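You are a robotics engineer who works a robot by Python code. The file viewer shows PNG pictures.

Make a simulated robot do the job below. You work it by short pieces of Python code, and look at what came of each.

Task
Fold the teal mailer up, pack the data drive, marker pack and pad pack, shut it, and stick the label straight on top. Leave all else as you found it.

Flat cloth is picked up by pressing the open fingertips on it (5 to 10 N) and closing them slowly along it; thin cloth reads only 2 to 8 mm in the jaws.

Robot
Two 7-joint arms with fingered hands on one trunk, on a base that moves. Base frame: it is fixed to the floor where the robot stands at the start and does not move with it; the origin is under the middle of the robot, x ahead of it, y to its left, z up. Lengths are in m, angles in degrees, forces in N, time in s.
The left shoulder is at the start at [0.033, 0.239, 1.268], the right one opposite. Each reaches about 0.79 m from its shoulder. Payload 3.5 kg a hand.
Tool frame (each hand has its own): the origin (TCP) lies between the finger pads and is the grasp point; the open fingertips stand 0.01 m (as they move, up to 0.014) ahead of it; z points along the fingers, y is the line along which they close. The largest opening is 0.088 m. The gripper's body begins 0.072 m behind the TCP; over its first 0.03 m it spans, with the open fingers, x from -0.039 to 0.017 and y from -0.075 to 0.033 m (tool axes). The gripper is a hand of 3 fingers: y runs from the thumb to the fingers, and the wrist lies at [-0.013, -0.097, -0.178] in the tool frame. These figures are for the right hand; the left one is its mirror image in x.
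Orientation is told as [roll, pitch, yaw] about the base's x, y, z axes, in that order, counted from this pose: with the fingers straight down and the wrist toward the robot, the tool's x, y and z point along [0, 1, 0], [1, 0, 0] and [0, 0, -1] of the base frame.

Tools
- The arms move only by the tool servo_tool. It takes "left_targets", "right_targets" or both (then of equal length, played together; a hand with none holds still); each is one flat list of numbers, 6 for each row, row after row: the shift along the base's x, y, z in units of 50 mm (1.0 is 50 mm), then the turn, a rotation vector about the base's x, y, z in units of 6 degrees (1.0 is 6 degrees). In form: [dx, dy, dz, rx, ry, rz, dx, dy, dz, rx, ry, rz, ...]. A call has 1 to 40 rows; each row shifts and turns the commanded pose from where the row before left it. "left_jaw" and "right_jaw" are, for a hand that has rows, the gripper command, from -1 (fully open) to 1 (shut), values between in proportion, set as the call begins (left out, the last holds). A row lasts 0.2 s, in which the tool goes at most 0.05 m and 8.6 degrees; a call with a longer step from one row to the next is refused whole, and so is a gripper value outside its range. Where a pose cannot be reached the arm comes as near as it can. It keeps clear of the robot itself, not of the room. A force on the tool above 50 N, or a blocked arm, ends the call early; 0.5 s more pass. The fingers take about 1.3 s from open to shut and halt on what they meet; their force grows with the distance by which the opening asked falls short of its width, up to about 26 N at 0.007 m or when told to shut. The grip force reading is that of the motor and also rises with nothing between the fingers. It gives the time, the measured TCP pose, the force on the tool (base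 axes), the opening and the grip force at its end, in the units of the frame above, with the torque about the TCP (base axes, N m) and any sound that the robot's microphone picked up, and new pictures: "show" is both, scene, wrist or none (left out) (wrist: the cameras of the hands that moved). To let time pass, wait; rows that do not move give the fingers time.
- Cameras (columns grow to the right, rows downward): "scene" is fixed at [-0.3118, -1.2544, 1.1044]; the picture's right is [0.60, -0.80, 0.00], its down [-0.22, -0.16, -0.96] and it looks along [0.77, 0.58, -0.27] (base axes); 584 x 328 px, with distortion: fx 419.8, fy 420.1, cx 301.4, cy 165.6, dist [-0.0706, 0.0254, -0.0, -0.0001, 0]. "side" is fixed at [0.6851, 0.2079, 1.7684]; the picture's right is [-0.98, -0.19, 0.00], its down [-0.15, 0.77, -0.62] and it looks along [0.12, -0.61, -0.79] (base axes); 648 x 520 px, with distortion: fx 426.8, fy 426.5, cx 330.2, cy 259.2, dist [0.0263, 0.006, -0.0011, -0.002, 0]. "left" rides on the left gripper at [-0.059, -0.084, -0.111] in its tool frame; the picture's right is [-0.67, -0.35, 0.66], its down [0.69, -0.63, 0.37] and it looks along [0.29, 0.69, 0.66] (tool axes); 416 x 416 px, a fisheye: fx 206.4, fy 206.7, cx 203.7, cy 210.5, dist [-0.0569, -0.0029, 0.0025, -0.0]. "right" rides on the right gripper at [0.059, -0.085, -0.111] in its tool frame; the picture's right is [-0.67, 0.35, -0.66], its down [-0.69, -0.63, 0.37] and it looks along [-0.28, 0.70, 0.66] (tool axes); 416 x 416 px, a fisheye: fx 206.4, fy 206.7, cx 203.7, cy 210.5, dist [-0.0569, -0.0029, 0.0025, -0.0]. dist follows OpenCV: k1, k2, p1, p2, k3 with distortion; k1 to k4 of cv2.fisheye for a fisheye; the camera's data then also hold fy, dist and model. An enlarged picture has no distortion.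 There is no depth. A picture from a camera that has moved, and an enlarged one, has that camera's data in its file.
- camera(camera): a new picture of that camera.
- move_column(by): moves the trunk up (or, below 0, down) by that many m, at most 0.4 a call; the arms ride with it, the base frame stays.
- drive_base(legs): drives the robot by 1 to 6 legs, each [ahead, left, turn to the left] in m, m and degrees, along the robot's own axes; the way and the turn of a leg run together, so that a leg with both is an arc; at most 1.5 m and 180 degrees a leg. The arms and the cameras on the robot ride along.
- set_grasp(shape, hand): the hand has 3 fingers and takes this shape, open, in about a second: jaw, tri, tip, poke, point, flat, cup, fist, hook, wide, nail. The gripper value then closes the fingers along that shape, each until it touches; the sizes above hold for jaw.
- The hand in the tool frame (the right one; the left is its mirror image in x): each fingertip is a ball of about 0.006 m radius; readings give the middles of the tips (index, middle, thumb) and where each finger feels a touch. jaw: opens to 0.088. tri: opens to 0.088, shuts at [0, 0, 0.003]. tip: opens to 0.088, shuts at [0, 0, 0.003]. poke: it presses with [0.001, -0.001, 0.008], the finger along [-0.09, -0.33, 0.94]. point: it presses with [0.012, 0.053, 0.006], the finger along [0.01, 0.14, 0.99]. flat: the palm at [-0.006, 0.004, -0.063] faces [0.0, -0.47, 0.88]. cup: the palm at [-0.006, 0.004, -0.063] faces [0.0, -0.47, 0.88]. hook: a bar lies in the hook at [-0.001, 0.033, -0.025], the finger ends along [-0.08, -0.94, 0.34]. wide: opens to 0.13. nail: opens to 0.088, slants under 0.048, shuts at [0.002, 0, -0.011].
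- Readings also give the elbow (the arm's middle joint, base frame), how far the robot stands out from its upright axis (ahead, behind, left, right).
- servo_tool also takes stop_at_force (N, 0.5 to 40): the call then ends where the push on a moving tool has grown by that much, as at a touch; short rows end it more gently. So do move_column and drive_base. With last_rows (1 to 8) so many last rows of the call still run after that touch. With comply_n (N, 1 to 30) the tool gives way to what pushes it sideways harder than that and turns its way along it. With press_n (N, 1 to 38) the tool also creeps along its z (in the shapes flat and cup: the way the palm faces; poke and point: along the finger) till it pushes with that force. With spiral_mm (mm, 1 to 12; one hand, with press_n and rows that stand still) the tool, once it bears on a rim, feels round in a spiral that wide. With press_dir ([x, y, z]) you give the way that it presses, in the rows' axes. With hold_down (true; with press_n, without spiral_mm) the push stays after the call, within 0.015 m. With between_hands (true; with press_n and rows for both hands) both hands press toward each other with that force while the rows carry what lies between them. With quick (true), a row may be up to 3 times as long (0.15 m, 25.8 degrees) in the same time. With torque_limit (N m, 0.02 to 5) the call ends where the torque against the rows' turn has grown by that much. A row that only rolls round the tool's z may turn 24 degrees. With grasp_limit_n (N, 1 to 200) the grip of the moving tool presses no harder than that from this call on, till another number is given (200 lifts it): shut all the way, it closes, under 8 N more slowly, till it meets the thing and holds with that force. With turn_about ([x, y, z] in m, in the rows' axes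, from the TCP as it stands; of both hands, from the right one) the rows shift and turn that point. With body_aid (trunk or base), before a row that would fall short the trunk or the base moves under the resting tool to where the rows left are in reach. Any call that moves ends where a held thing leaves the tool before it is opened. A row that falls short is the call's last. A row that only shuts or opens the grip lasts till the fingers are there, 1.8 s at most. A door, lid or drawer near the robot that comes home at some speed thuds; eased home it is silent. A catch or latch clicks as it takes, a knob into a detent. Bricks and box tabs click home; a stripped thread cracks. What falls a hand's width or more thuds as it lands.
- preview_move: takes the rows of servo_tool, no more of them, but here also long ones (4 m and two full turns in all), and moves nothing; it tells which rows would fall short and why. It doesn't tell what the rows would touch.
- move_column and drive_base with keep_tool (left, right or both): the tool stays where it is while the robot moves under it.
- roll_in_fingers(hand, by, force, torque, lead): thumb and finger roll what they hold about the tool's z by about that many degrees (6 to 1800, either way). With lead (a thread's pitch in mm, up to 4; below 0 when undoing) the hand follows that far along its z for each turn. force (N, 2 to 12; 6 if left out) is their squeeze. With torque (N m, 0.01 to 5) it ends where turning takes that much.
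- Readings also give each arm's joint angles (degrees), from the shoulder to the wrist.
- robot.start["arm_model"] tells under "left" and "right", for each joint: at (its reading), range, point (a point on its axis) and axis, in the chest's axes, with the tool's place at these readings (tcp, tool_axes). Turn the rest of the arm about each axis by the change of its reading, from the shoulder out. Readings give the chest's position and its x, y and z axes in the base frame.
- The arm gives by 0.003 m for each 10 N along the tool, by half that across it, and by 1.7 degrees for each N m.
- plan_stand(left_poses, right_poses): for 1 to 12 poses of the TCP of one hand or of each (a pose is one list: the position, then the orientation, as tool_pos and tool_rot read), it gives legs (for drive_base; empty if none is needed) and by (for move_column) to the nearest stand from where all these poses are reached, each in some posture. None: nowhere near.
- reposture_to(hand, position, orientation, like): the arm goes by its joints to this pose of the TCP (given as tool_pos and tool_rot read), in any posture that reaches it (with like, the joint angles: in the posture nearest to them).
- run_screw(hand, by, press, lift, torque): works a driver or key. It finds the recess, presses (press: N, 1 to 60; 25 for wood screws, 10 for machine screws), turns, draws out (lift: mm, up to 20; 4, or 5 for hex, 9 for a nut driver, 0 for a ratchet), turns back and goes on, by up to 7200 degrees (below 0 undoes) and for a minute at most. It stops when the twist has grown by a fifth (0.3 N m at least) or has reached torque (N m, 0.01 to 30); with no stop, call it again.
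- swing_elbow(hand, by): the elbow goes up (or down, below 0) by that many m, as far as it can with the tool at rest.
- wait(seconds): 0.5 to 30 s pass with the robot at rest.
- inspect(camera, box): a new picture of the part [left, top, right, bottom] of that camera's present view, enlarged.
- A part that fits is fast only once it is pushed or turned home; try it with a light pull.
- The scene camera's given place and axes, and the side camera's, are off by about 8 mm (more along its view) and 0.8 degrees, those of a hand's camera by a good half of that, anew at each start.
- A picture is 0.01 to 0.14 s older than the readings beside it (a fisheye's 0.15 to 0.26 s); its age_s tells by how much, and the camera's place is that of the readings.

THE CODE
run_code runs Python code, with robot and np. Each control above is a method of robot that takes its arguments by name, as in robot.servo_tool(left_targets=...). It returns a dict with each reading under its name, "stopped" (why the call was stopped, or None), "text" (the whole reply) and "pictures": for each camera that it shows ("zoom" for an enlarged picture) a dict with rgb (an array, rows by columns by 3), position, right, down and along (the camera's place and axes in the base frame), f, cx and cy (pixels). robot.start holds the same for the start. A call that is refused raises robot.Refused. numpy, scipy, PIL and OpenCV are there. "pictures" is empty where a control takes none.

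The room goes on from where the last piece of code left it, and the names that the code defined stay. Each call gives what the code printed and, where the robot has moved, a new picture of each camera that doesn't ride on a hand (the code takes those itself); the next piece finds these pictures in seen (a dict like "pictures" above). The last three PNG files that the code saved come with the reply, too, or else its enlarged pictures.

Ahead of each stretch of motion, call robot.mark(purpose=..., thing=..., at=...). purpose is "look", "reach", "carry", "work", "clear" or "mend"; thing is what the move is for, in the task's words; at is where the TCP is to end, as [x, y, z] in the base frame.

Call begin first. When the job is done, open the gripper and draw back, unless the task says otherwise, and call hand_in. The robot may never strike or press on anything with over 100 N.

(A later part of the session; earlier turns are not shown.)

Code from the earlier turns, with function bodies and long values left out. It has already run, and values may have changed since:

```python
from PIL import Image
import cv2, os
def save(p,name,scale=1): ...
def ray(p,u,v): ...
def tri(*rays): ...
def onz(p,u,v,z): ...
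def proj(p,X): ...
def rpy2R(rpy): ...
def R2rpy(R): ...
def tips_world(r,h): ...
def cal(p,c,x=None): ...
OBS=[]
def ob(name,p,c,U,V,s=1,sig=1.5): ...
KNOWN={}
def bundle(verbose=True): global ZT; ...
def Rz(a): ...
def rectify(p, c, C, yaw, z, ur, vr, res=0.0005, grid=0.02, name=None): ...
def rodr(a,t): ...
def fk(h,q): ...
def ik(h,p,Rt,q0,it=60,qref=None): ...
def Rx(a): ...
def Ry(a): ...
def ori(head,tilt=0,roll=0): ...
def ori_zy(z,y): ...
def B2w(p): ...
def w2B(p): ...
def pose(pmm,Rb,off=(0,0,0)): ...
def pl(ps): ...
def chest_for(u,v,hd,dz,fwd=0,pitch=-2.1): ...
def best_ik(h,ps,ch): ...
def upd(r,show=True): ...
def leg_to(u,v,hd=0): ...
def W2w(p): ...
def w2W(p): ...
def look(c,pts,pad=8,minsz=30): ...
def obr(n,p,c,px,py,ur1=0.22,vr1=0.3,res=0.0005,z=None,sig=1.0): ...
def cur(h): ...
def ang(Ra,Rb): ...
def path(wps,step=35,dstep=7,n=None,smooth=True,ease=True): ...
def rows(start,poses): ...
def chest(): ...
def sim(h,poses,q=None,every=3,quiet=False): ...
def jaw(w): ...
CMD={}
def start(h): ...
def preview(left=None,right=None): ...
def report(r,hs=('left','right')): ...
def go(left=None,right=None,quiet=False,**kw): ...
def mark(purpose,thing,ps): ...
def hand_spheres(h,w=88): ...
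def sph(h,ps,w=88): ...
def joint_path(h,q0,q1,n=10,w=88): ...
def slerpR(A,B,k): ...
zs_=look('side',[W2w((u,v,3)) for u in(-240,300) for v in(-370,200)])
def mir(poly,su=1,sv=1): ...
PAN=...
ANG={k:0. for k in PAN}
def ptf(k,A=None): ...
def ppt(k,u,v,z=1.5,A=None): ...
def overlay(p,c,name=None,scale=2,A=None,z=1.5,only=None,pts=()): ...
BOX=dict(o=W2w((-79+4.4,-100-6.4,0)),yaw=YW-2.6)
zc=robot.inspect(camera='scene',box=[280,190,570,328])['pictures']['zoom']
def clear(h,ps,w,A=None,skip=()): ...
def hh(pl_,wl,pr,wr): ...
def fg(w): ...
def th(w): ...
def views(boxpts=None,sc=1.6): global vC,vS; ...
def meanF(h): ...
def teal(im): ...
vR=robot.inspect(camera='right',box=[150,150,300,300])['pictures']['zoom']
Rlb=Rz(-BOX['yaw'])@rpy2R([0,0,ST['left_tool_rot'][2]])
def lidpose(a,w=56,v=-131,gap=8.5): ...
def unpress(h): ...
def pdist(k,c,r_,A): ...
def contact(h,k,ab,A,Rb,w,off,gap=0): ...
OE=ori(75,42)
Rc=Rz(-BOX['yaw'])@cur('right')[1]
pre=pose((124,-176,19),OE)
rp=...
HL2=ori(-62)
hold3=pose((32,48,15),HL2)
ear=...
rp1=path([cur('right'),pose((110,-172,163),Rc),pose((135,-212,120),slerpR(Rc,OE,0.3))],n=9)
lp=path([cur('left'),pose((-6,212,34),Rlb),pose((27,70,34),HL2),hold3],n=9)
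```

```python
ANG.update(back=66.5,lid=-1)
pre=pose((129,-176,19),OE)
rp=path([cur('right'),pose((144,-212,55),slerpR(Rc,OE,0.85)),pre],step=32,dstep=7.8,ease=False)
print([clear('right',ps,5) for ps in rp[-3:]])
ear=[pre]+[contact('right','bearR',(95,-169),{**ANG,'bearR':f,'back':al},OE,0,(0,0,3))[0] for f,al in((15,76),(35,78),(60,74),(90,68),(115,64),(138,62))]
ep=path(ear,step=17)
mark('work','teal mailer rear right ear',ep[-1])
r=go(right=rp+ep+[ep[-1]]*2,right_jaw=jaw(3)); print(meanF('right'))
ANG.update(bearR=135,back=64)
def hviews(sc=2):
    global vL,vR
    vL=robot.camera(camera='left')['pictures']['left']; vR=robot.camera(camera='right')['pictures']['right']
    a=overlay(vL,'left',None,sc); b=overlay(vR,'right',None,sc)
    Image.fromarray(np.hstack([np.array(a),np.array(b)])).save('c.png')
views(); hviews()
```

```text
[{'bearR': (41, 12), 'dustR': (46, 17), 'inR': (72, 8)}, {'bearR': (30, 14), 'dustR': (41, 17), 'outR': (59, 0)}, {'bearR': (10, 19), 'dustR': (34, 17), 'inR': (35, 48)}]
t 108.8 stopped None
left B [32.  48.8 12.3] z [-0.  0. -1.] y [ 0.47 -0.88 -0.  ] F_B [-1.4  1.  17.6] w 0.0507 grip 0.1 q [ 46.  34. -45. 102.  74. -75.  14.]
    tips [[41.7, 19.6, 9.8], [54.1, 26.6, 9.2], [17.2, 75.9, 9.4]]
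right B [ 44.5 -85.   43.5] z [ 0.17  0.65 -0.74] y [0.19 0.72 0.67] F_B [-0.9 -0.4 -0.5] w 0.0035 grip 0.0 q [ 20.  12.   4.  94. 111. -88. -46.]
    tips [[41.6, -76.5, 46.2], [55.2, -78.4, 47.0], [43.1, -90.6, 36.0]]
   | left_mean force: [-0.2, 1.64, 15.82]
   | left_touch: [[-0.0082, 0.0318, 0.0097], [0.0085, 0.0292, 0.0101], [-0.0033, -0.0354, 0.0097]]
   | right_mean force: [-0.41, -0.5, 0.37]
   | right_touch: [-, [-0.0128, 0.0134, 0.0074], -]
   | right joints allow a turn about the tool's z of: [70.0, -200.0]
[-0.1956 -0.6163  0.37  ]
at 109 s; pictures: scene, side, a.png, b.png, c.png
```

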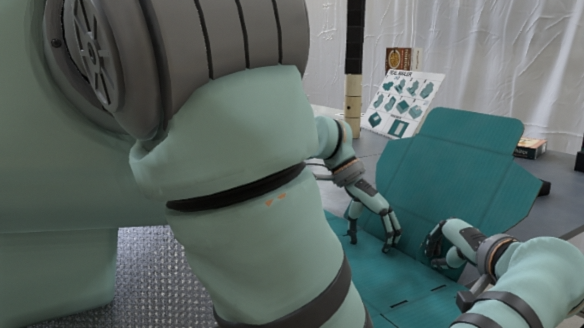

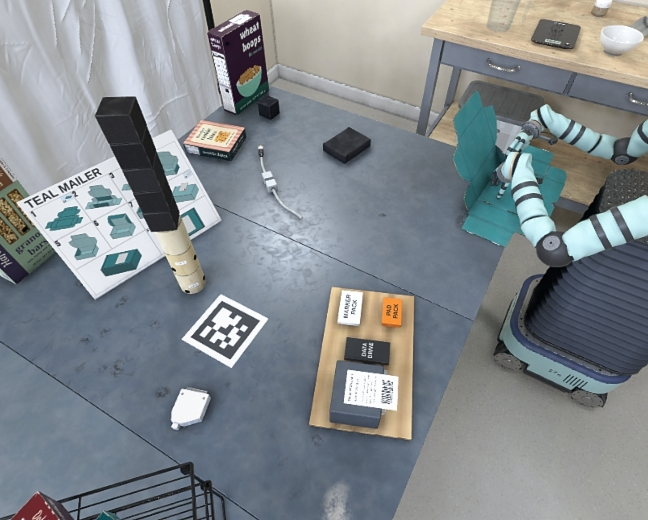

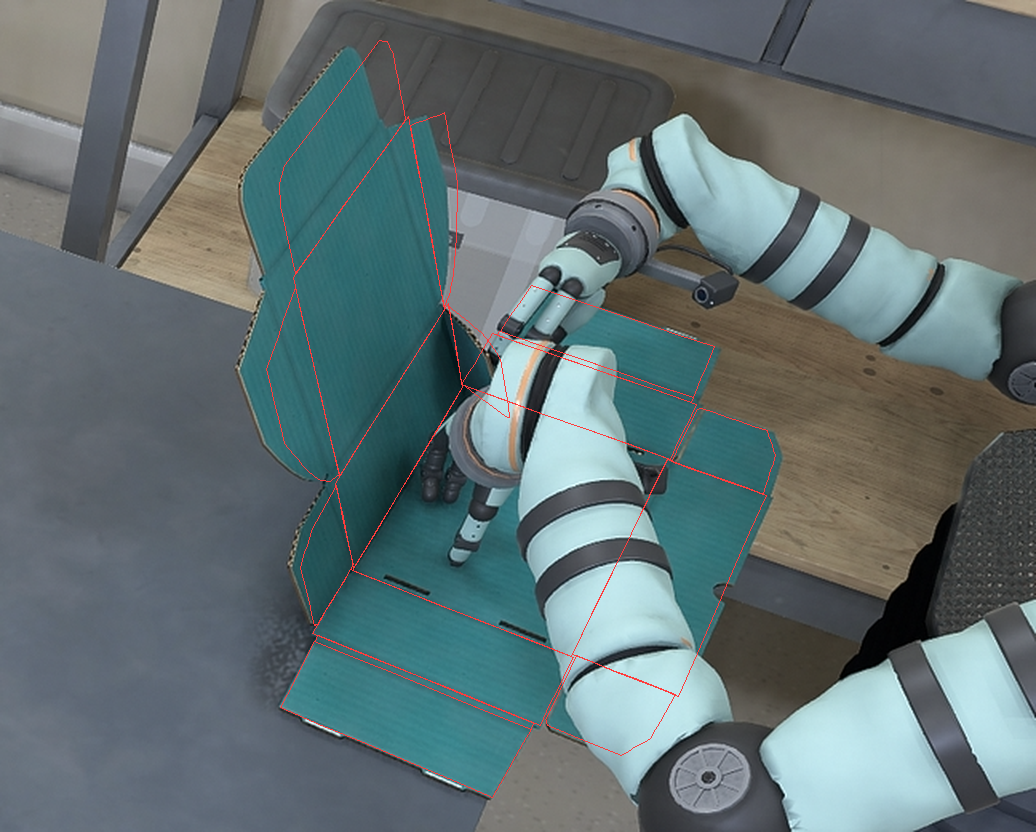

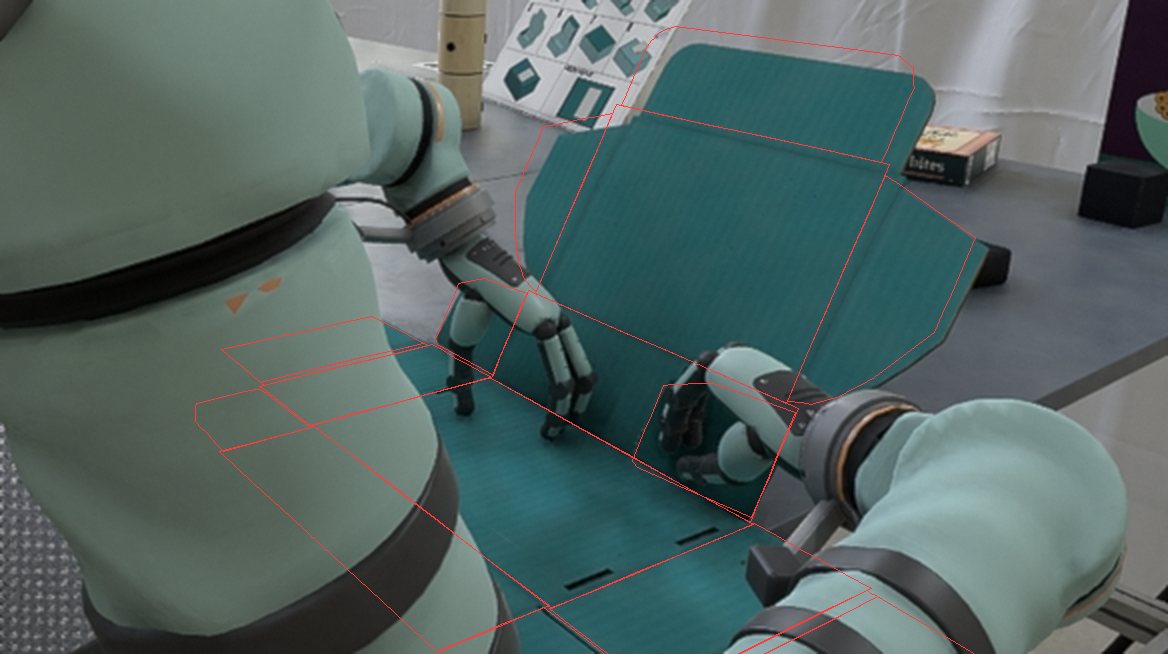

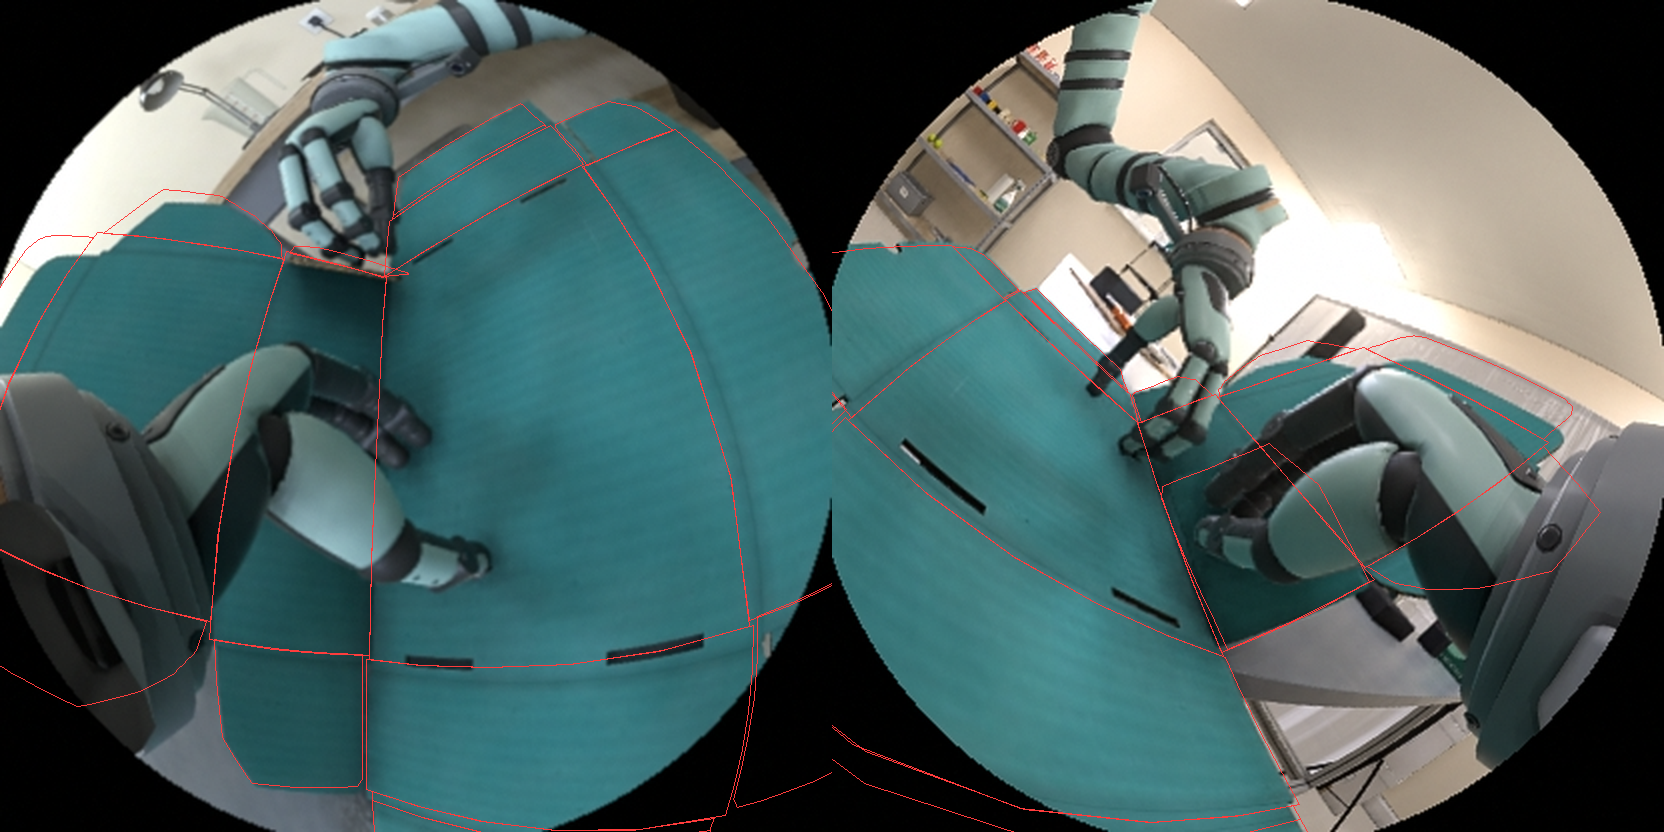

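```python
ANG.update(bearR=70,back=66)
OF=ori(52,50); WF=40
def frontpose(a,r=56,v=-65,R=OF): return contact('right','front',(-76.5-r,v),{**ANG,'front':a},R,WF,th(WF))
for a in(0,10,25,45,70,90,120,150,165,176):
    ps,g,i,l=frontpose(a); A={**ANG,'front':a}
    print(a,w2B(ps[0]).round(),g,i,l,clear('right',ps,WF,A,skip=('front',)),hh(cur('left'),47,ps,WF))
f0=frontpose(0)[0]; b0=w2B(f0[0])
ap=path([cur('right'),pose((15,-120,50),OE),pose((-80,-135,62),slerpR(OE,OF,0.6)),pose((-162,-100,42),OF),pose(b0+(-32,-18,-4),OF),pose(b0+(-3,-2,-6),OF)],step=34)
for ps in ap: print(w2B(ps[0]).round(),clear('right',ps,WF,skip=('bearR',)))
fw=[frontpose(a)[0] for a in(3,12,25,40,55,70,85,100,115,130,142,150)]
preview(right=ap+fw+[frontpose(176)[0]])
```

```text
0 [-123.  -53.  -48.] 70.0 39 [-139.  -89.] {'fearR': (-1, 41), 'base': (25, 28), 'table': (43, 23)} 152
10 [-135.  -53.  -37.] 70.0 39 [-151.  -89.] {'fearR': (6, 40), 'base': (35, 26), 'table': (54, 23)} 160
25 [-148.  -53.  -17.] 70.0 30 [-144.  -61.] {'fearR': (22, 40), 'base': (47, 23), 'table': (68, 23)} 169
45 [-150.  -53.   20.] 60.0 25 [-149.  -48.] {'fearR': (38, 39), 'base': (59, 23), 'table': (79, 23)} 154
70 [-93. -53.  74.] 6.0 0 [-133.  -65.] {'fearR': (23, 8), 'base': (50, 0), 'table': (65, 0)} 115
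90 [-75. -53.  80.] 6.0 0 [-133.  -65.] {'fearR': (27, 8), 'base': (50, 0), 'table': (59, 0)} 101
120 [-45. -53.  75.] 5.0 0 [-133.  -65.] {'fearR': (30, 8), 'base': (45, 0), 'table': (48, 0)} 79
150 [-22. -53.  57.] 5.0 0 [-133.  -65.] {'base': (27, 0), 'fearR': (29, 8), 'table': (30, 0)} 60
165 [-15. -53.  44.] 5.0 0 [-133.  -65.] {'base': (14, 0), 'table': (17, 0), 'fearR': (26, 8)} 55
176 [-12. -53.  34.] 5.0 0 [-133.  -65.] {'base': (4, 0), 'table': (7, 0), 'fearR': (24, 9)} 52
[  33. -105.   47.] {'base': (19, 0), 'outR': (19, 0), 'table': (22, 0)}
[  17. -119.   50.] {'outR': (22, 0), 'table': (26, 0), 'base': (28, 0)}
[  -5. -126.   53.] {'outR': (25, 0), 'table': (31, 0), 'base': (34, 0)}
[ -32. -132.   58.] {'outR': (29, 0), 'table': (36, 0), 'base': (40, 0)}
[ -61. -135.   61.] {'outR': (32, 0), 'fearR': (34, 0), 'table': (42, 0)}
[ -89. -134.   62.] {'fearR': (32, 0), 'outR': (37, 0), 'front': (44, 0)}
[-123. -124.   57.] {'fearR': (28, 0), 'front': (34, 0), 'outR': (57, 0)}
[-153. -109.   49.] {'front': (24, 0), 'fearR': (24, 0), 'base': (80, 23)}
[-163.  -97.   37.] {'front': (23, 0), 'fearR': (25, 0), 'base': (80, 23)}
[-164.  -88.    8.] {'front': (17, 23), 'fearR': (29, 0), 'base': (66, 23)}
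[-162.  -81.  -26.] {'front': (-7, 25), 'fearR': (21, 32), 'base': (61, 23)}
[-158.  -74.  -48.] {'front': (-5, 30), 'fearR': (12, 33), 'base': (59, 28)}
[-149.  -67.  -53.] {'front': (-5, 32), 'fearR': (10, 39), 'base': (51, 28)}
[-126.  -55.  -54.] {'front': (-7, 39), 'fearR': (2, 40), 'base': (29, 28)}
right hand would fall short: row 13, 14 (row 13: the arm would meet the robot's body; short by 0.007 m and 0.0 degrees; another posture of the arm reaches the last pose; with body_aid the robot looks for a place from which the rows are in reach)
right fingertips at the last pose, as now bent (base frame): [[0.249, -1.016, 0.796], [0.257, -1.028, 0.797], [0.243, -1.026, 0.784]]
at 109 s; pictures: scene, side
```

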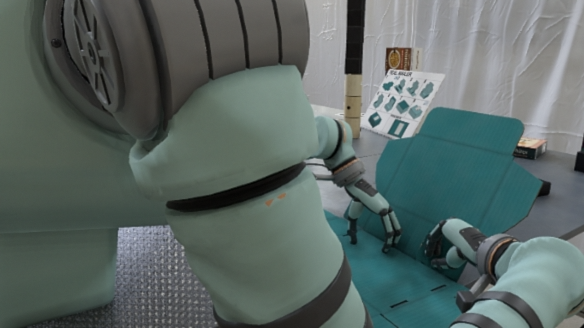

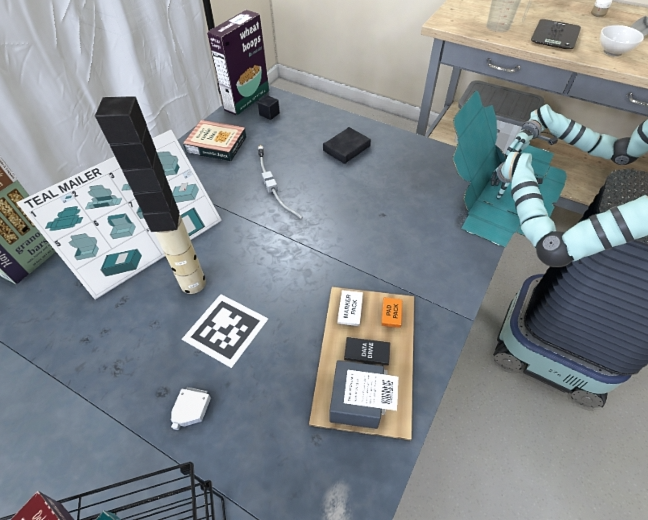

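```python
def contact(h,k,ab,A,Rb,w,off,gap=0,idx=slice(None)):
    for g in np.arange(70,0,-1.):
        ps=pose(ppt(k,ab[0],ab[1],-g,A),Rb,off); c,r_=sph(h,ps,w); dd,l=pdist(k,c[idx],r_[idx],A)
        if dd.min()<=gap: i=dd.argmin(); return ps,g,int(i),l[i,:2].round()
    return ps,g,-1,None
THUMB=slice(0,12); FING=slice(12,34)
OF=ori(48,52); WF=44
def frontpose(a,r=57,v=-70,R=OF): return contact('right','front',(-76.5-r,v),{**ANG,'front':a},R,WF,th(WF),idx=THUMB)
def other(h,ps,w,k,A,idx):
    c,r_=sph(h,ps,w); dd,_=pdist(k,c,r_,A); dd[idx]=99; return round(dd.min()),int(dd.argmin())
for a in(0,10,25,45,70,90,120,150,165,176):
    ps,g,i,l=frontpose(a); A={**ANG,'front':a}
    print(a,w2B(ps[0]).round(),g,i,l,other('right',ps,WF,'front',A,THUMB),clear('right',ps,WF,A,skip=('front',)),hh(cur('left'),47,ps,WF))
f0=frontpose(0)[0]; b0=w2B(f0[0])
ap=path([cur('right'),pose((15,-120,50),OE),pose((-80,-130,58),slerpR(OE,OF,0.6)),pose((-150,-100,42),OF),pose(b0+(-27,-18,-3),OF),pose(b0+(-2,-2,-5),OF)],step=32)
for ps in ap: print(w2B(ps[0]).round(),clear('right',ps,WF,skip=('bearR',)))
fw=[frontpose(a)[0] for a in(3,12,25,40,55,70,85,100,115,130,142,150)]
preview(right=ap+fw+[frontpose(176)[0]])
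```

```text
0 [-123.  -58.    6.] 18.0 5 [-150.  -88.] (17, 12) {'fearR': (12, 9), 'base': (29, 23), 'table': (49, 23)} 143
10 [-125.  -58.   20.] 14.0 5 [-152.  -88.] (24, 12) {'fearR': (15, 9), 'base': (41, 23), 'table': (58, 23)} 143
25 [-122.  -58.   39.] 10.0 4 [-150.  -85.] (30, 12) {'fearR': (17, 8), 'base': (52, 0), 'outR': (68, 0)} 139
45 [-112.  -58.   61.] 6.0 0 [-134.  -70.] (31, 12) {'fearR': (19, 8), 'base': (51, 0), 'outR': (67, 0)} 129
70 [-92. -58.  77.] 6.0 0 [-134.  -70.] (27, 12) {'fearR': (23, 8), 'base': (51, 0), 'table': (66, 0)} 118
90 [-73. -58.  83.] 6.0 0 [-134.  -70.] (27, 12) {'fearR': (26, 8), 'base': (51, 0), 'table': (60, 0)} 105
120 [-43. -58.  78.] 5.0 0 [-134.  -70.] (30, 12) {'fearR': (29, 5), 'base': (46, 0), 'table': (49, 0)} 83
150 [-20. -58.  60.] 5.0 0 [-134.  -70.] (36, 12) {'fearR': (27, 8), 'base': (28, 0), 'table': (31, 0)} 63
165 [-13. -58.  47.] 5.0 0 [-134.  -70.] (40, 12) {'base': (14, 0), 'table': (17, 0), 'fearR': (24, 8)} 57
176 [-10. -58.  36.] 5.0 0 [-134.  -70.] (43, 12) {'base': (4, 0), 'table': (7, 0), 'fearR': (21, 8)} 54
[  33. -104.   47.] {'outR': (17, 0), 'base': (18, 0), 'table': (20, 0)}
[  19. -118.   50.] {'outR': (20, 0), 'table': (25, 0), 'base': (27, 0)}
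[  -2. -125.   52.] {'outR': (23, 0), 'table': (29, 0), 'base': (33, 0)}
[ -29. -130.   55.] {'outR': (25, 0), 'table': (32, 0), 'base': (36, 0)}
[ -58. -131.   57.] {'outR': (27, 0), 'fearR': (29, 0), 'table': (36, 0)}
[ -85. -129.   58.] {'fearR': (27, 0), 'outR': (30, 0), 'front': (37, 0)}
[-117. -121.   54.] {'fearR': (23, 0), 'front': (29, 0), 'outR': (50, 0)}
[-143. -108.   47.] {'front': (17, 0), 'fearR': (17, 0), 'outR': (72, 0)}
[-152.  -95.   35.] {'front': (12, 0), 'fearR': (15, 0), 'base': (70, 23)}
[-152.  -82.   10.] {'front': (14, 0), 'fearR': (23, 2), 'base': (56, 23)}
[-145.  -72.    2.] {'front': (13, 12), 'fearR': (25, 5), 'base': (47, 23)}
[-125.  -60.    1.] {'front': (4, 6), 'fearR': (12, 9), 'base': (28, 23)}
every row is in reach
right fingertips at the last pose, as now bent (base frame): [[0.25, -1.022, 0.799], [0.257, -1.034, 0.8], [0.243, -1.031, 0.786]]
at 109 s; pictures: scene, side
```

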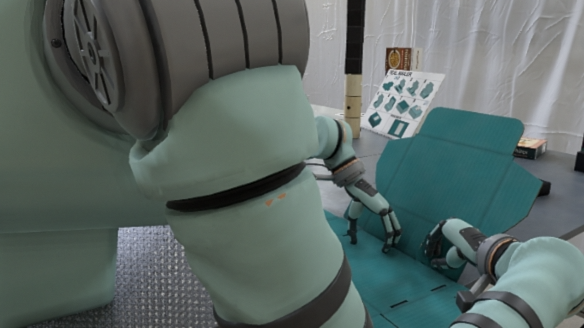

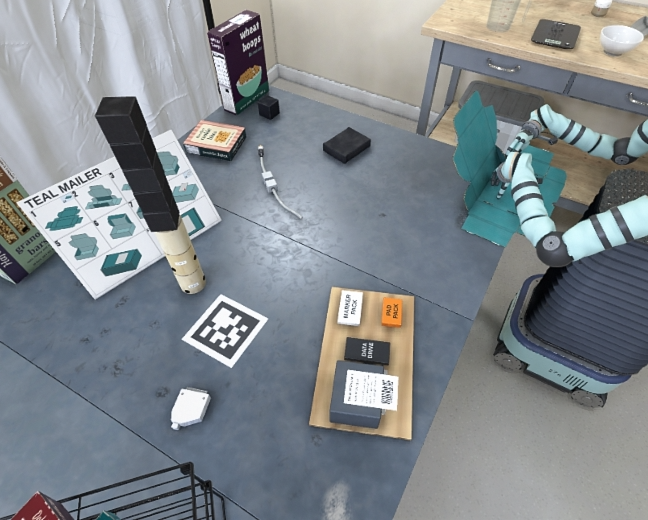

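```python
mark('work','teal mailer',cur('left'))
go(left=[cur('left')]*3,press_n=26,hold_down=True,quiet=True)
mark('reach','teal mailer front wall',ap[-1])
go(right=ap,right_jaw=jaw(WF),quiet=True)
mark('work','teal mailer front wall',frontpose(172)[0])
r=go(right=fw+[fw[-1]]*2); print(meanF('right'))
ANG['front']=150
views(); hviews()
```

```text
t 115.8 stopped None
left B [32.2 48.2 12.6] z [ 0.01 -0.   -1.  ] y [ 0.47 -0.88  0.01] F_B [ 6.6 -1.5 25.1] w 0.0481 grip 0.0 q [ 46.  33. -45. 101.  74. -74.  14.]
    tips [[42.2, 20.0, 9.6], [55.1, 25.2, 9.6], [18.5, 73.3, 10.4]]
right B [-23.3 -61.3  66.4] z [ 0.53  0.58 -0.62] y [0.41 0.46 0.79] F_B [-10.8   0.2  13.9] w 0.0401 grip 0.1 q [ -4.  18. -16. 120.  84. -30. -53.]
    tips [[-14.1, -42.9, 87.1], [-3.7, -52.1, 86.7], [-32.7, -68.4, 49.3]]
   | left_mean force: [5.77, -2.0, 24.25]
   | left_touch: [[-0.0081, 0.0323, 0.0106], [0.0074, 0.0317, 0.0096], [-0.0026, -0.0322, 0.0097]]
   | right_mean force: [-11.19, 2.46, 11.6]
   | right_touch: [-, -, [-0.0025, -0.0212, 0.0093]]
   | right joints allow a turn about the tool's z of: [30.0, -350.0]
[-11.305   -1.8613  11.6   ]
at 116 s; pictures: scene, side, a.png, b.png, c.png
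```

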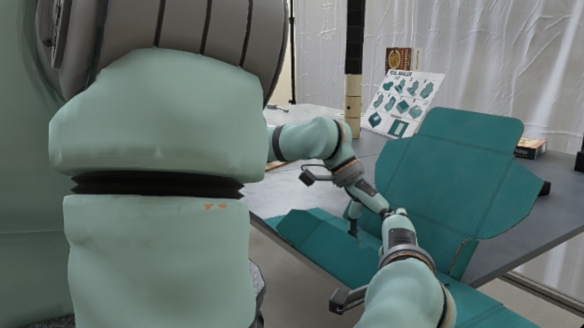

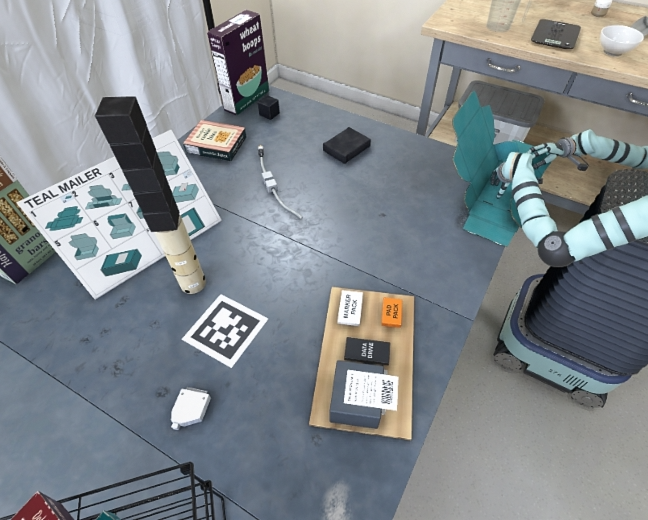

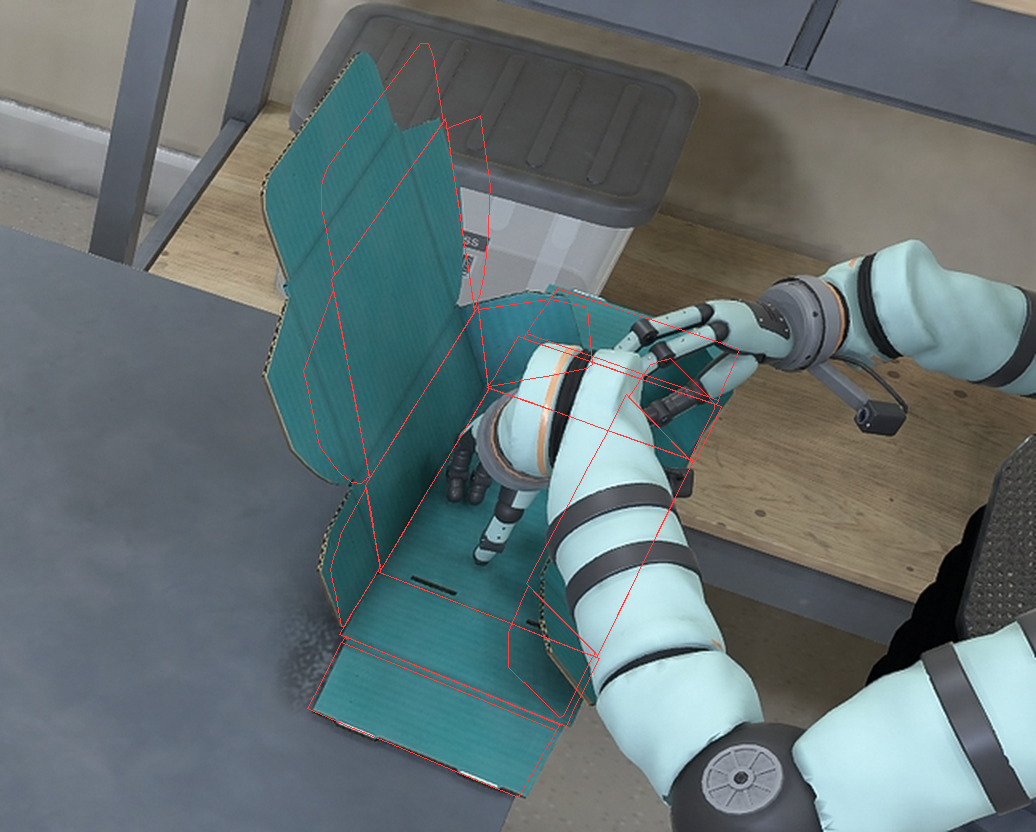

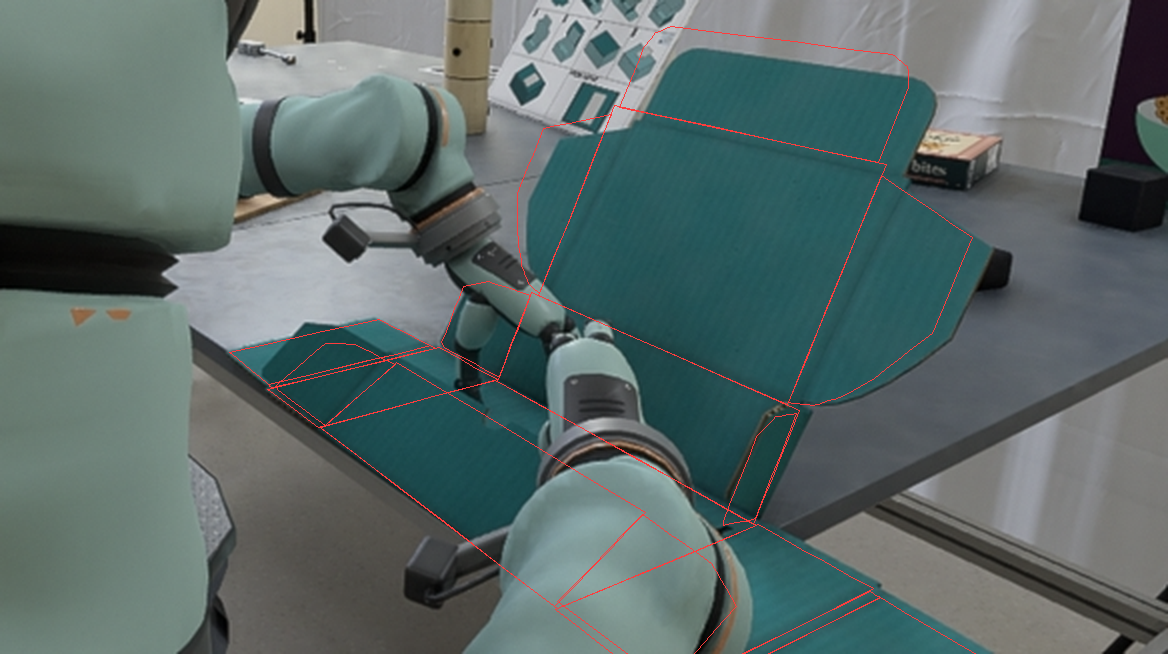

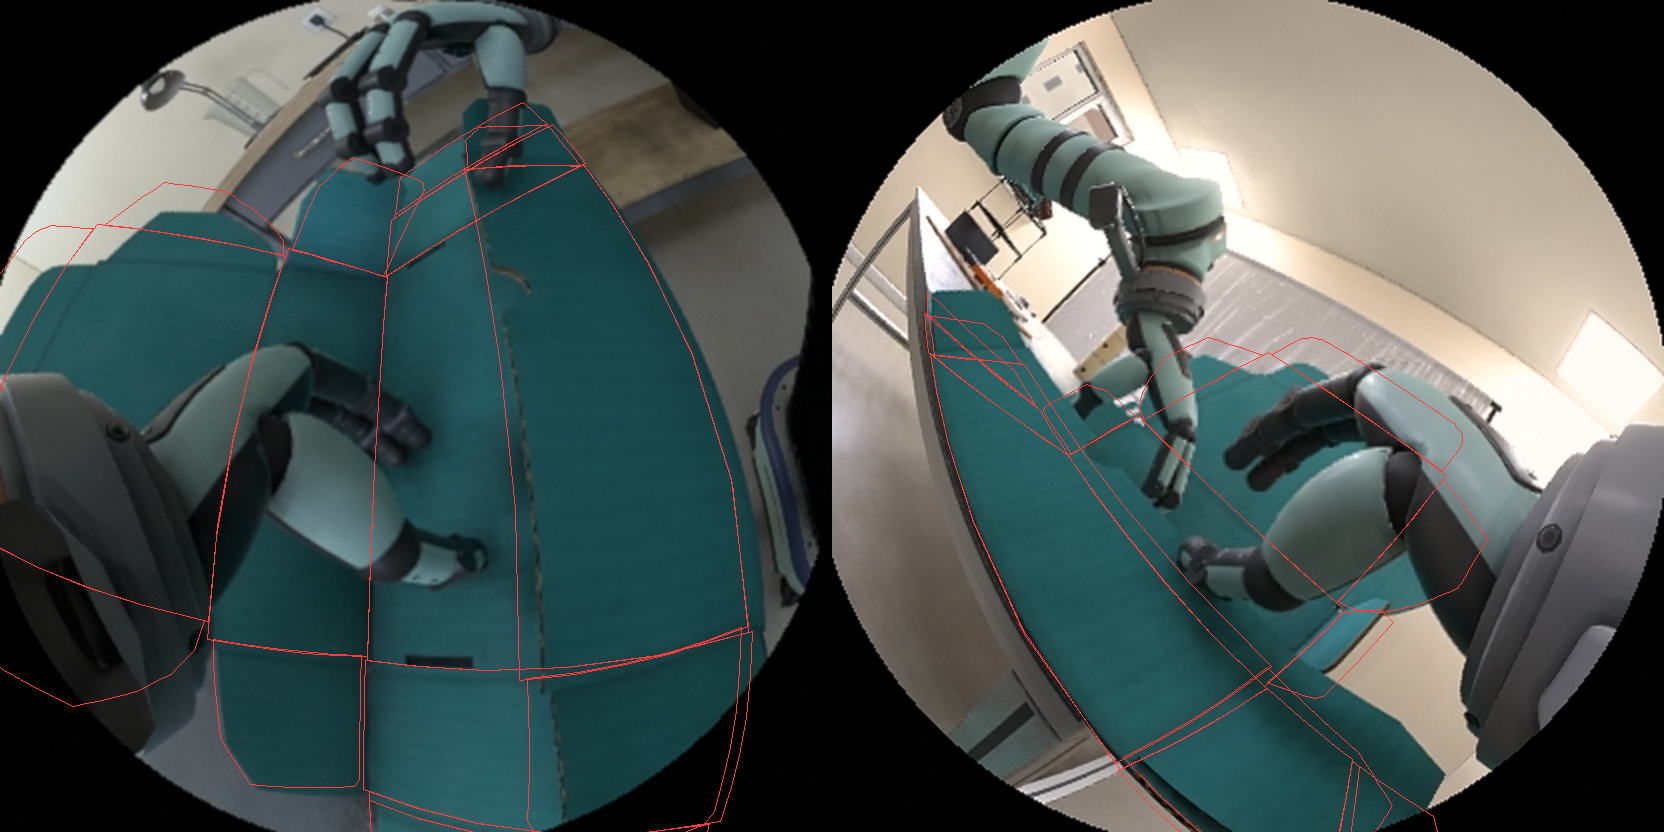

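```python
def unload(h):
    p,R=cur(h); F=meanF(h)@Rz(BOX['yaw']).T; CMD[h]=(p-F*0.0003,R)
CMD['right']=fw[-1]
bk=[frontpose(a)[0] for a in(138,122,105,88,72,60,52,48)]
mark('clear','teal mailer front wall',bk[-1])
r=go(right=bk)
ANG.update(front=66,back=56,lid=-1,bearR=68)
views(); hviews()
```

```text
t 118.8 stopped None
left B [33.1 47.8 14. ] z [ 0.  0. -1.] y [ 0.47 -0.88  0.  ] F_B [ 3.4 -1.3 26.9] w 0.0507 grip 0.1 q [ 46.  33. -45. 101.  74. -74.  14.]
    tips [[42.7, 20.6, 11.2], [54.8, 25.4, 11.1], [18.5, 77.7, 11.2]]
right B [-109.8  -58.9   63.8] z [ 0.53  0.58 -0.62] y [0.41 0.46 0.79] F_B [-0.5 -0.3  0.1] w 0.0441 grip 0.1 q [-19.  21. -22. 131.  87. -25. -65.]
    tips [[-100.6, -40.5, 84.5], [-90.2, -49.7, 84.1], [-120.5, -71.0, 39.8]]
   | left_touch: [-, [0.0087, 0.0294, 0.0104], [-0.0036, -0.0376, 0.0099]]
   | right joints allow a turn about the tool's z of: [30.0, -330.0]
at 119 s; pictures: scene, side, a.png, b.png, c.png
```

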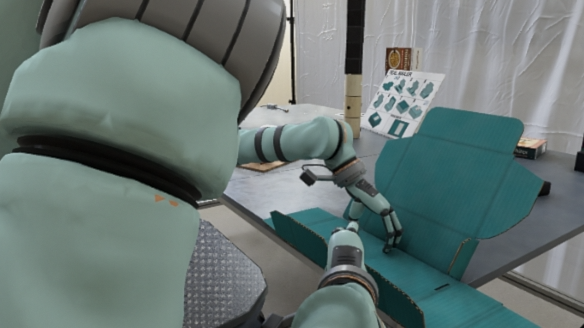

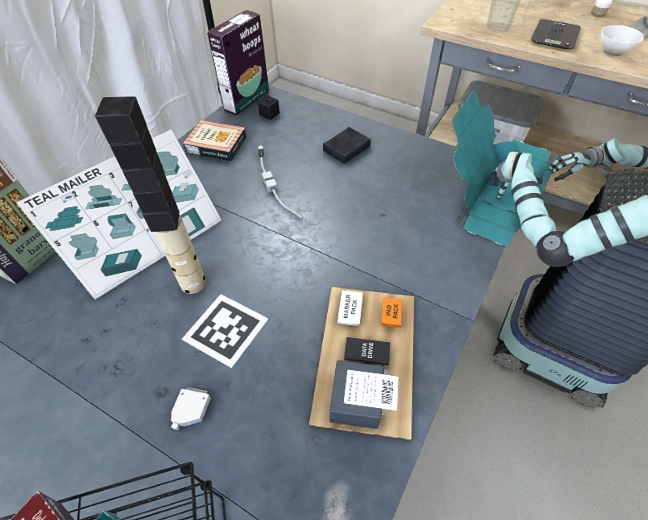

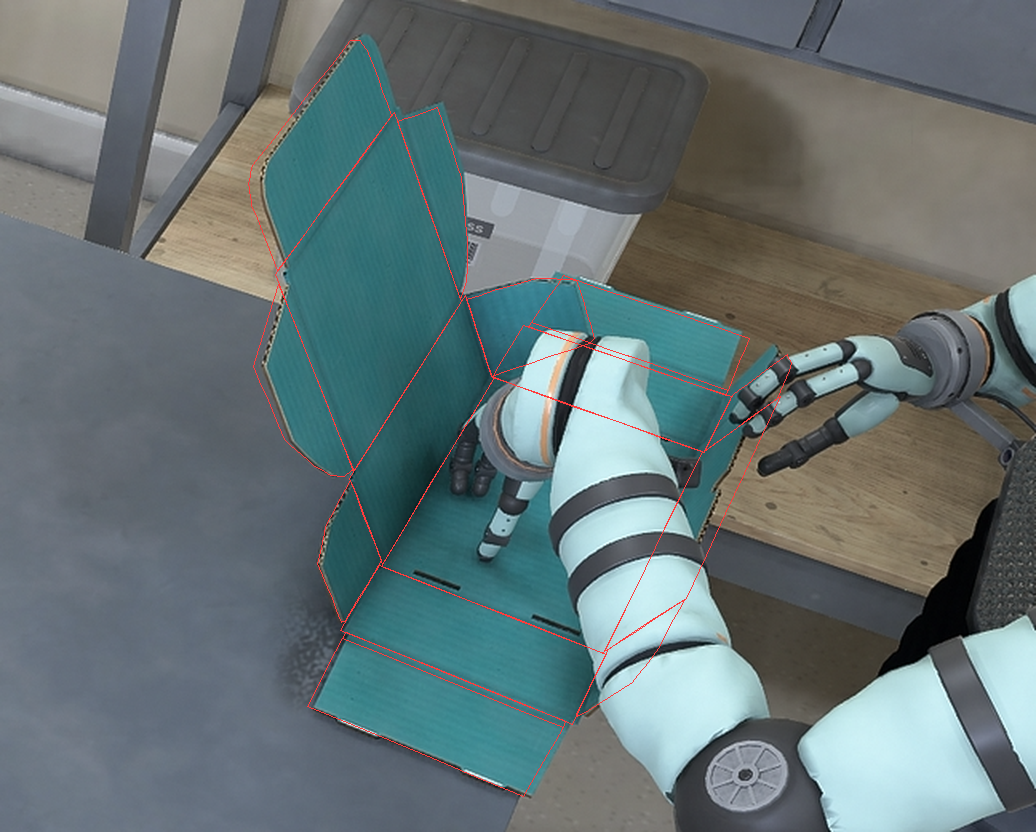

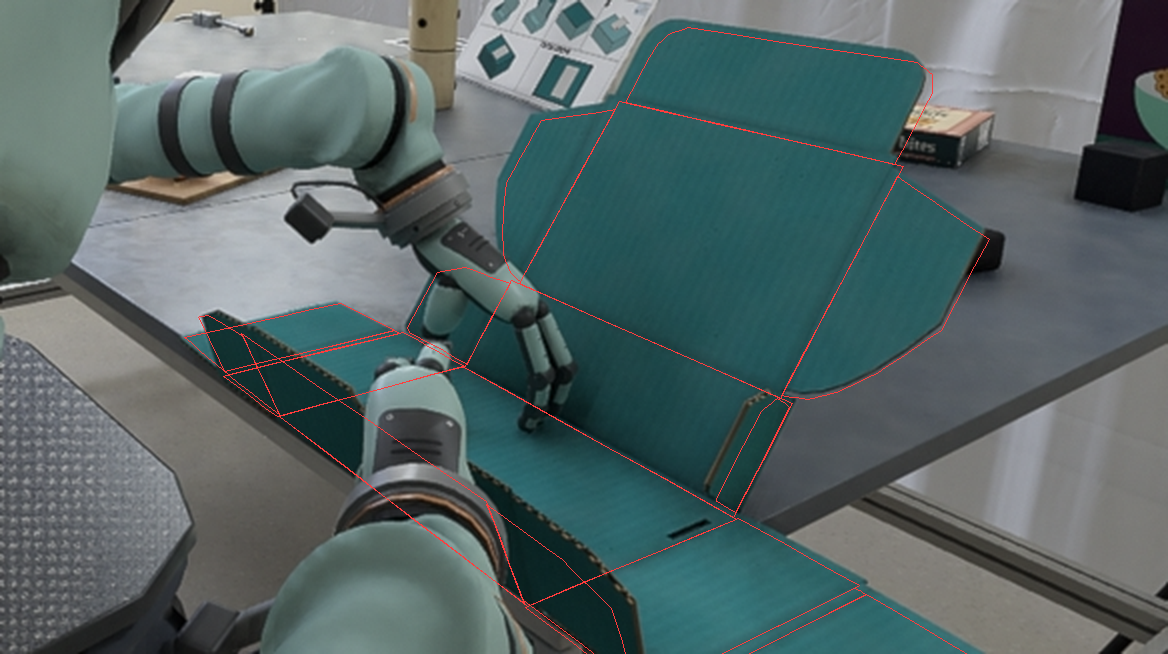

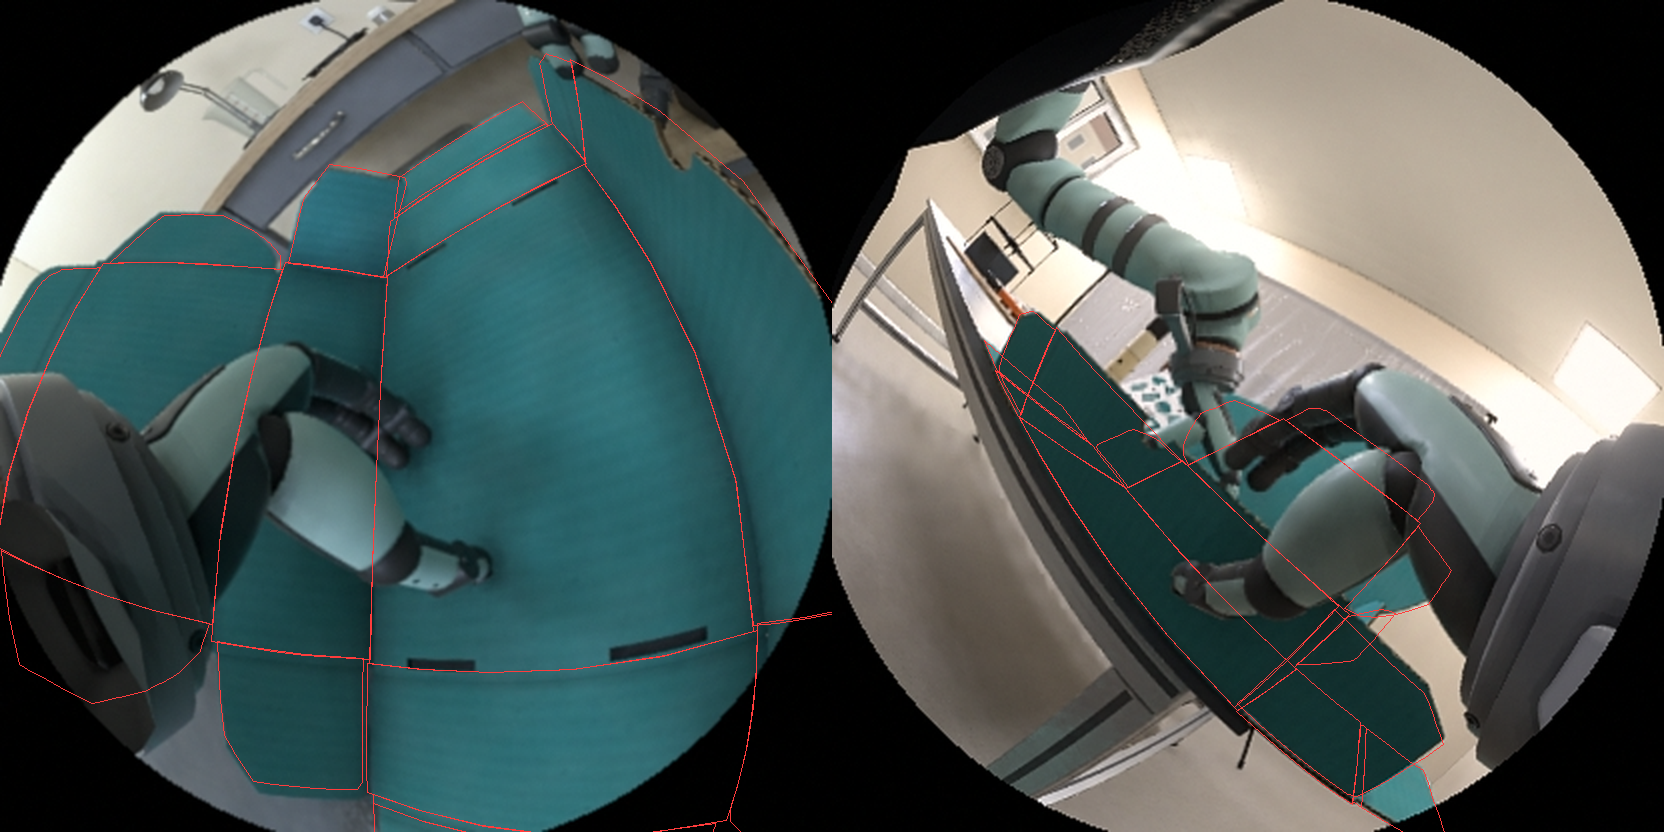

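```python
SLOTS={'FL':(-40.5,112),'BL':(40.5,112),'FR':(-40.5,-112),'BR':(40.5,-112)}
def patch(p,c,ctr,hu,hv,res=0.25,z=3):
    us=np.arange(-hu,hu,res); vs=np.arange(-hv,hv,res); U,V=np.meshgrid(us,vs,indexing='ij')
    X=np.stack([U+ctr[0],V+ctr[1],0*U+z],-1).reshape(-1,3)/1000@Rz(BOX['yaw']).T+BOX['o']
    px=proj(cal(p,c),X).reshape(U.shape+(2,)).astype(np.float32)
    return cv2.remap(np.asarray(p['rgb']).astype(np.uint8),px[...,0],px[...,1],cv2.INTER_LINEAR),U,V
def slot(p,c,k):
    im,U,V=patch(p,c,SLOTS[k],26,11); g=im[...,1].astype(float); t=teal(im)
    if (t>0.35).mean()<0.75: return None
    m=(g<0.62*np.median(g)).astype(np.uint8); n,lab,st,_=cv2.connectedComponentsWithStats(m)
    if n<2: return None
    i=1+st[1:,4].argmax(); s=lab==i; L=np.ptp(U[s]); Wd=np.ptp(V[s])
    if not(26<L<36 and Wd<9): return None
    return np.array([(U[s].max()+U[s].min())/2,V[s].mean()])
def slots():
    out={}
    for c in('side','scene','left','right'):
        p0=robot.camera(camera=c)['pictures'][c]; q=cal(p0,c); H,Wd=p0['rgb'].shape[:2]
        for k,(u,v) in SLOTS.items():
            px=proj(q,[B2w((u+a,v+b,3)) for a in(-30,30) for b in(-15,15)])
            if px.min()<3 or px[:,0].max()>Wd-3 or px[:,1].max()>H-3: continue
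            l,t=px.min(0)-4; r_,b=px.max(0)+4
            try: z=robot.inspect(camera=c,box=[int(max(l,0)),int(max(t,0)),int(min(r_,Wd)),int(min(b,H))])['pictures']['zoom']
            except Exception as e: continue
            d=slot(z,c,k)
            if d is not None: out[c,k]=(d,z)
    print({k:v[0].round(1).tolist() for k,v in out.items()}); return out
for nm,p,c in(('old side',zs_,'side'),('old scene',zc,'scene')): print(nm,{k:slot(p,c,k) for k in SLOTS})
sl=slots()
```

```text
old side {'FL': array([-0.125 ,  0.4951]), 'BL': array([0.5   , 0.6654]), 'FR': None, 'BR': array([ 0.5   , -0.6409])}
old scene {'FL': array([-0.75  ,  2.3454]), 'BL': array([-0.125,  2.245]), 'FR': array([-0.5   ,  1.0238]), 'BR': array([0.    , 1.0149])}
{('side', 'FL'): [-1.5, -1.9], ('side', 'BL'): [-0.8, -0.2], ('scene', 'BR'): [3.0, -1.0], ('left', 'FL'): [-4.1, 1.5], ('left', 'BL'): [-3.8, 3.2], ('left', 'FR'): [0.4, 2.2], ('left', 'BR'): [0.4, 3.8]}
at 119 s; pictures: 196_zoom.png, 197_zoom.png, 198_zoom.png
```

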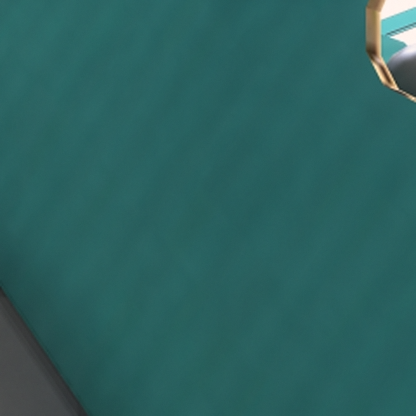

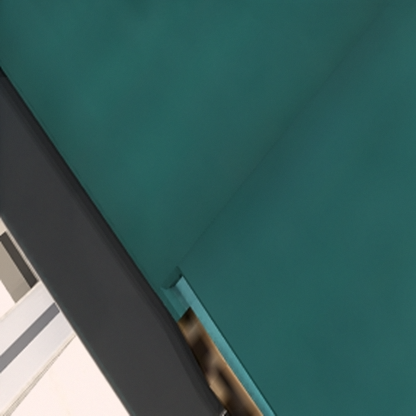

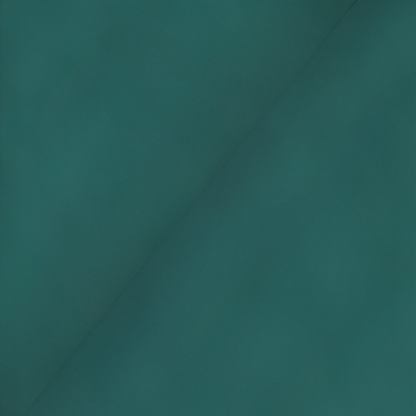

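```python
def tiny(): Image.new('RGB',(8,8)).save('t.png')
old=dict(BOX); meas={k:(B2w((SLOTS[k[1]][0]+d[0],SLOTS[k[1]][1]+d[1],3)),z) for k,(d,z) in sl.items()}
BOX=dict(o=B2w((0.9,-1.2,0)),yaw=BOX['yaw']+1.1)
for (c,k),(X,z) in meas.items():
    n='s1'+k; KNOWN[n]=B2w((*SLOTS[k],3)); u,v=proj(cal(z,c),X)[0]; OBS.append((n,z,c,u,v,z['f']*0.0008/np.linalg.norm(X-z['position'])))
P=bundle(); ZT=0.7599
ANG.update(front=73,back=57,lid=1,bearR=70)
WE=60
def fe(f,al,hd,tl=50): return contact('right','fearR',(-101,-170),{**ANG,'fearR':f,'front':al},ori(hd,tl),WE,th(WE),idx=THUMB)
EP=[(0,73,48),(15,80,50),(40,82,58),(65,80,67),(90,78,76),(112,75,82),(130,72,85)]
for f,al,hd in EP:
    ps,g,i,l=fe(f,al,hd); A={**ANG,'fearR':f,'front':al}
    print(f,w2B(ps[0]).round(),g,i,l,other('right',ps,WE,'fearR',A,THUMB),clear('right',ps,WE,A,skip=('fearR',)),hh(cur('left'),47,ps,WE))
```

```text
scene [ 0.0127 -0.0043  0.0005] [ 0.23    0.2294 -0.358 ]
side [-0.0025  0.004  -0.0031] [-0.1516  0.3961  0.2587]
left [-0.0079 -0.0029 -0.0057] [-0.1258 -0.2011 -0.0623]
right [ 0.0032 -0.0055 -0.0027] [ 0.0753 -0.0851 -0.3633]
ZT 0.7598210968180927 rms 0.6826880339844384
[('bNR', 'side', array([-2.1,  0.9])), ('tableC', 'right', array([ 1.2, -2. ])), ('s1BL', 'side', array([2.2, 0.2])), ('s1FL', 'left', array([-1.8, -2.1]))]
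0 [ -76. -154.   53.] 6.0 0 [-102. -170.] (27, 13) {'outR': (18, 0), 'spR': (27, 0), 'inR': (31, 0)} 166
15 [ -60. -153.   57.] 6.0 0 [-102. -170.] (29, 34) {'outR': (19, 0), 'spR': (26, 0), 'inR': (30, 1)} 158
40 [ -39. -144.   60.] 6.0 0 [-102. -170.] (30, 34) {'outR': (22, 0), 'spR': (33, 2), 'inR': (36, 3)} 141
65 [ -26. -125.   64.] 6.0 0 [-102. -170.] (30, 34) {'outR': (26, 0), 'table': (33, 0), 'base': (36, 0)} 120
90 [ -23. -101.   67.] 6.0 0 [-102. -170.] (31, 34) {'base': (29, 0), 'outR': (29, 0), 'table': (32, 0)} 98
112 [-28. -80.  69.] 6.0 0 [-102. -170.] (33, 34) {'base': (31, 0), 'outR': (34, 0), 'table': (34, 0)} 82
130 [-38. -63.  69.] 5.0 0 [-102. -170.] (33, 34) {'base': (31, 0), 'table': (34, 0), 'front': (39, 0)} 76
at 119 s; pictures: none, as the robot has not moved
```

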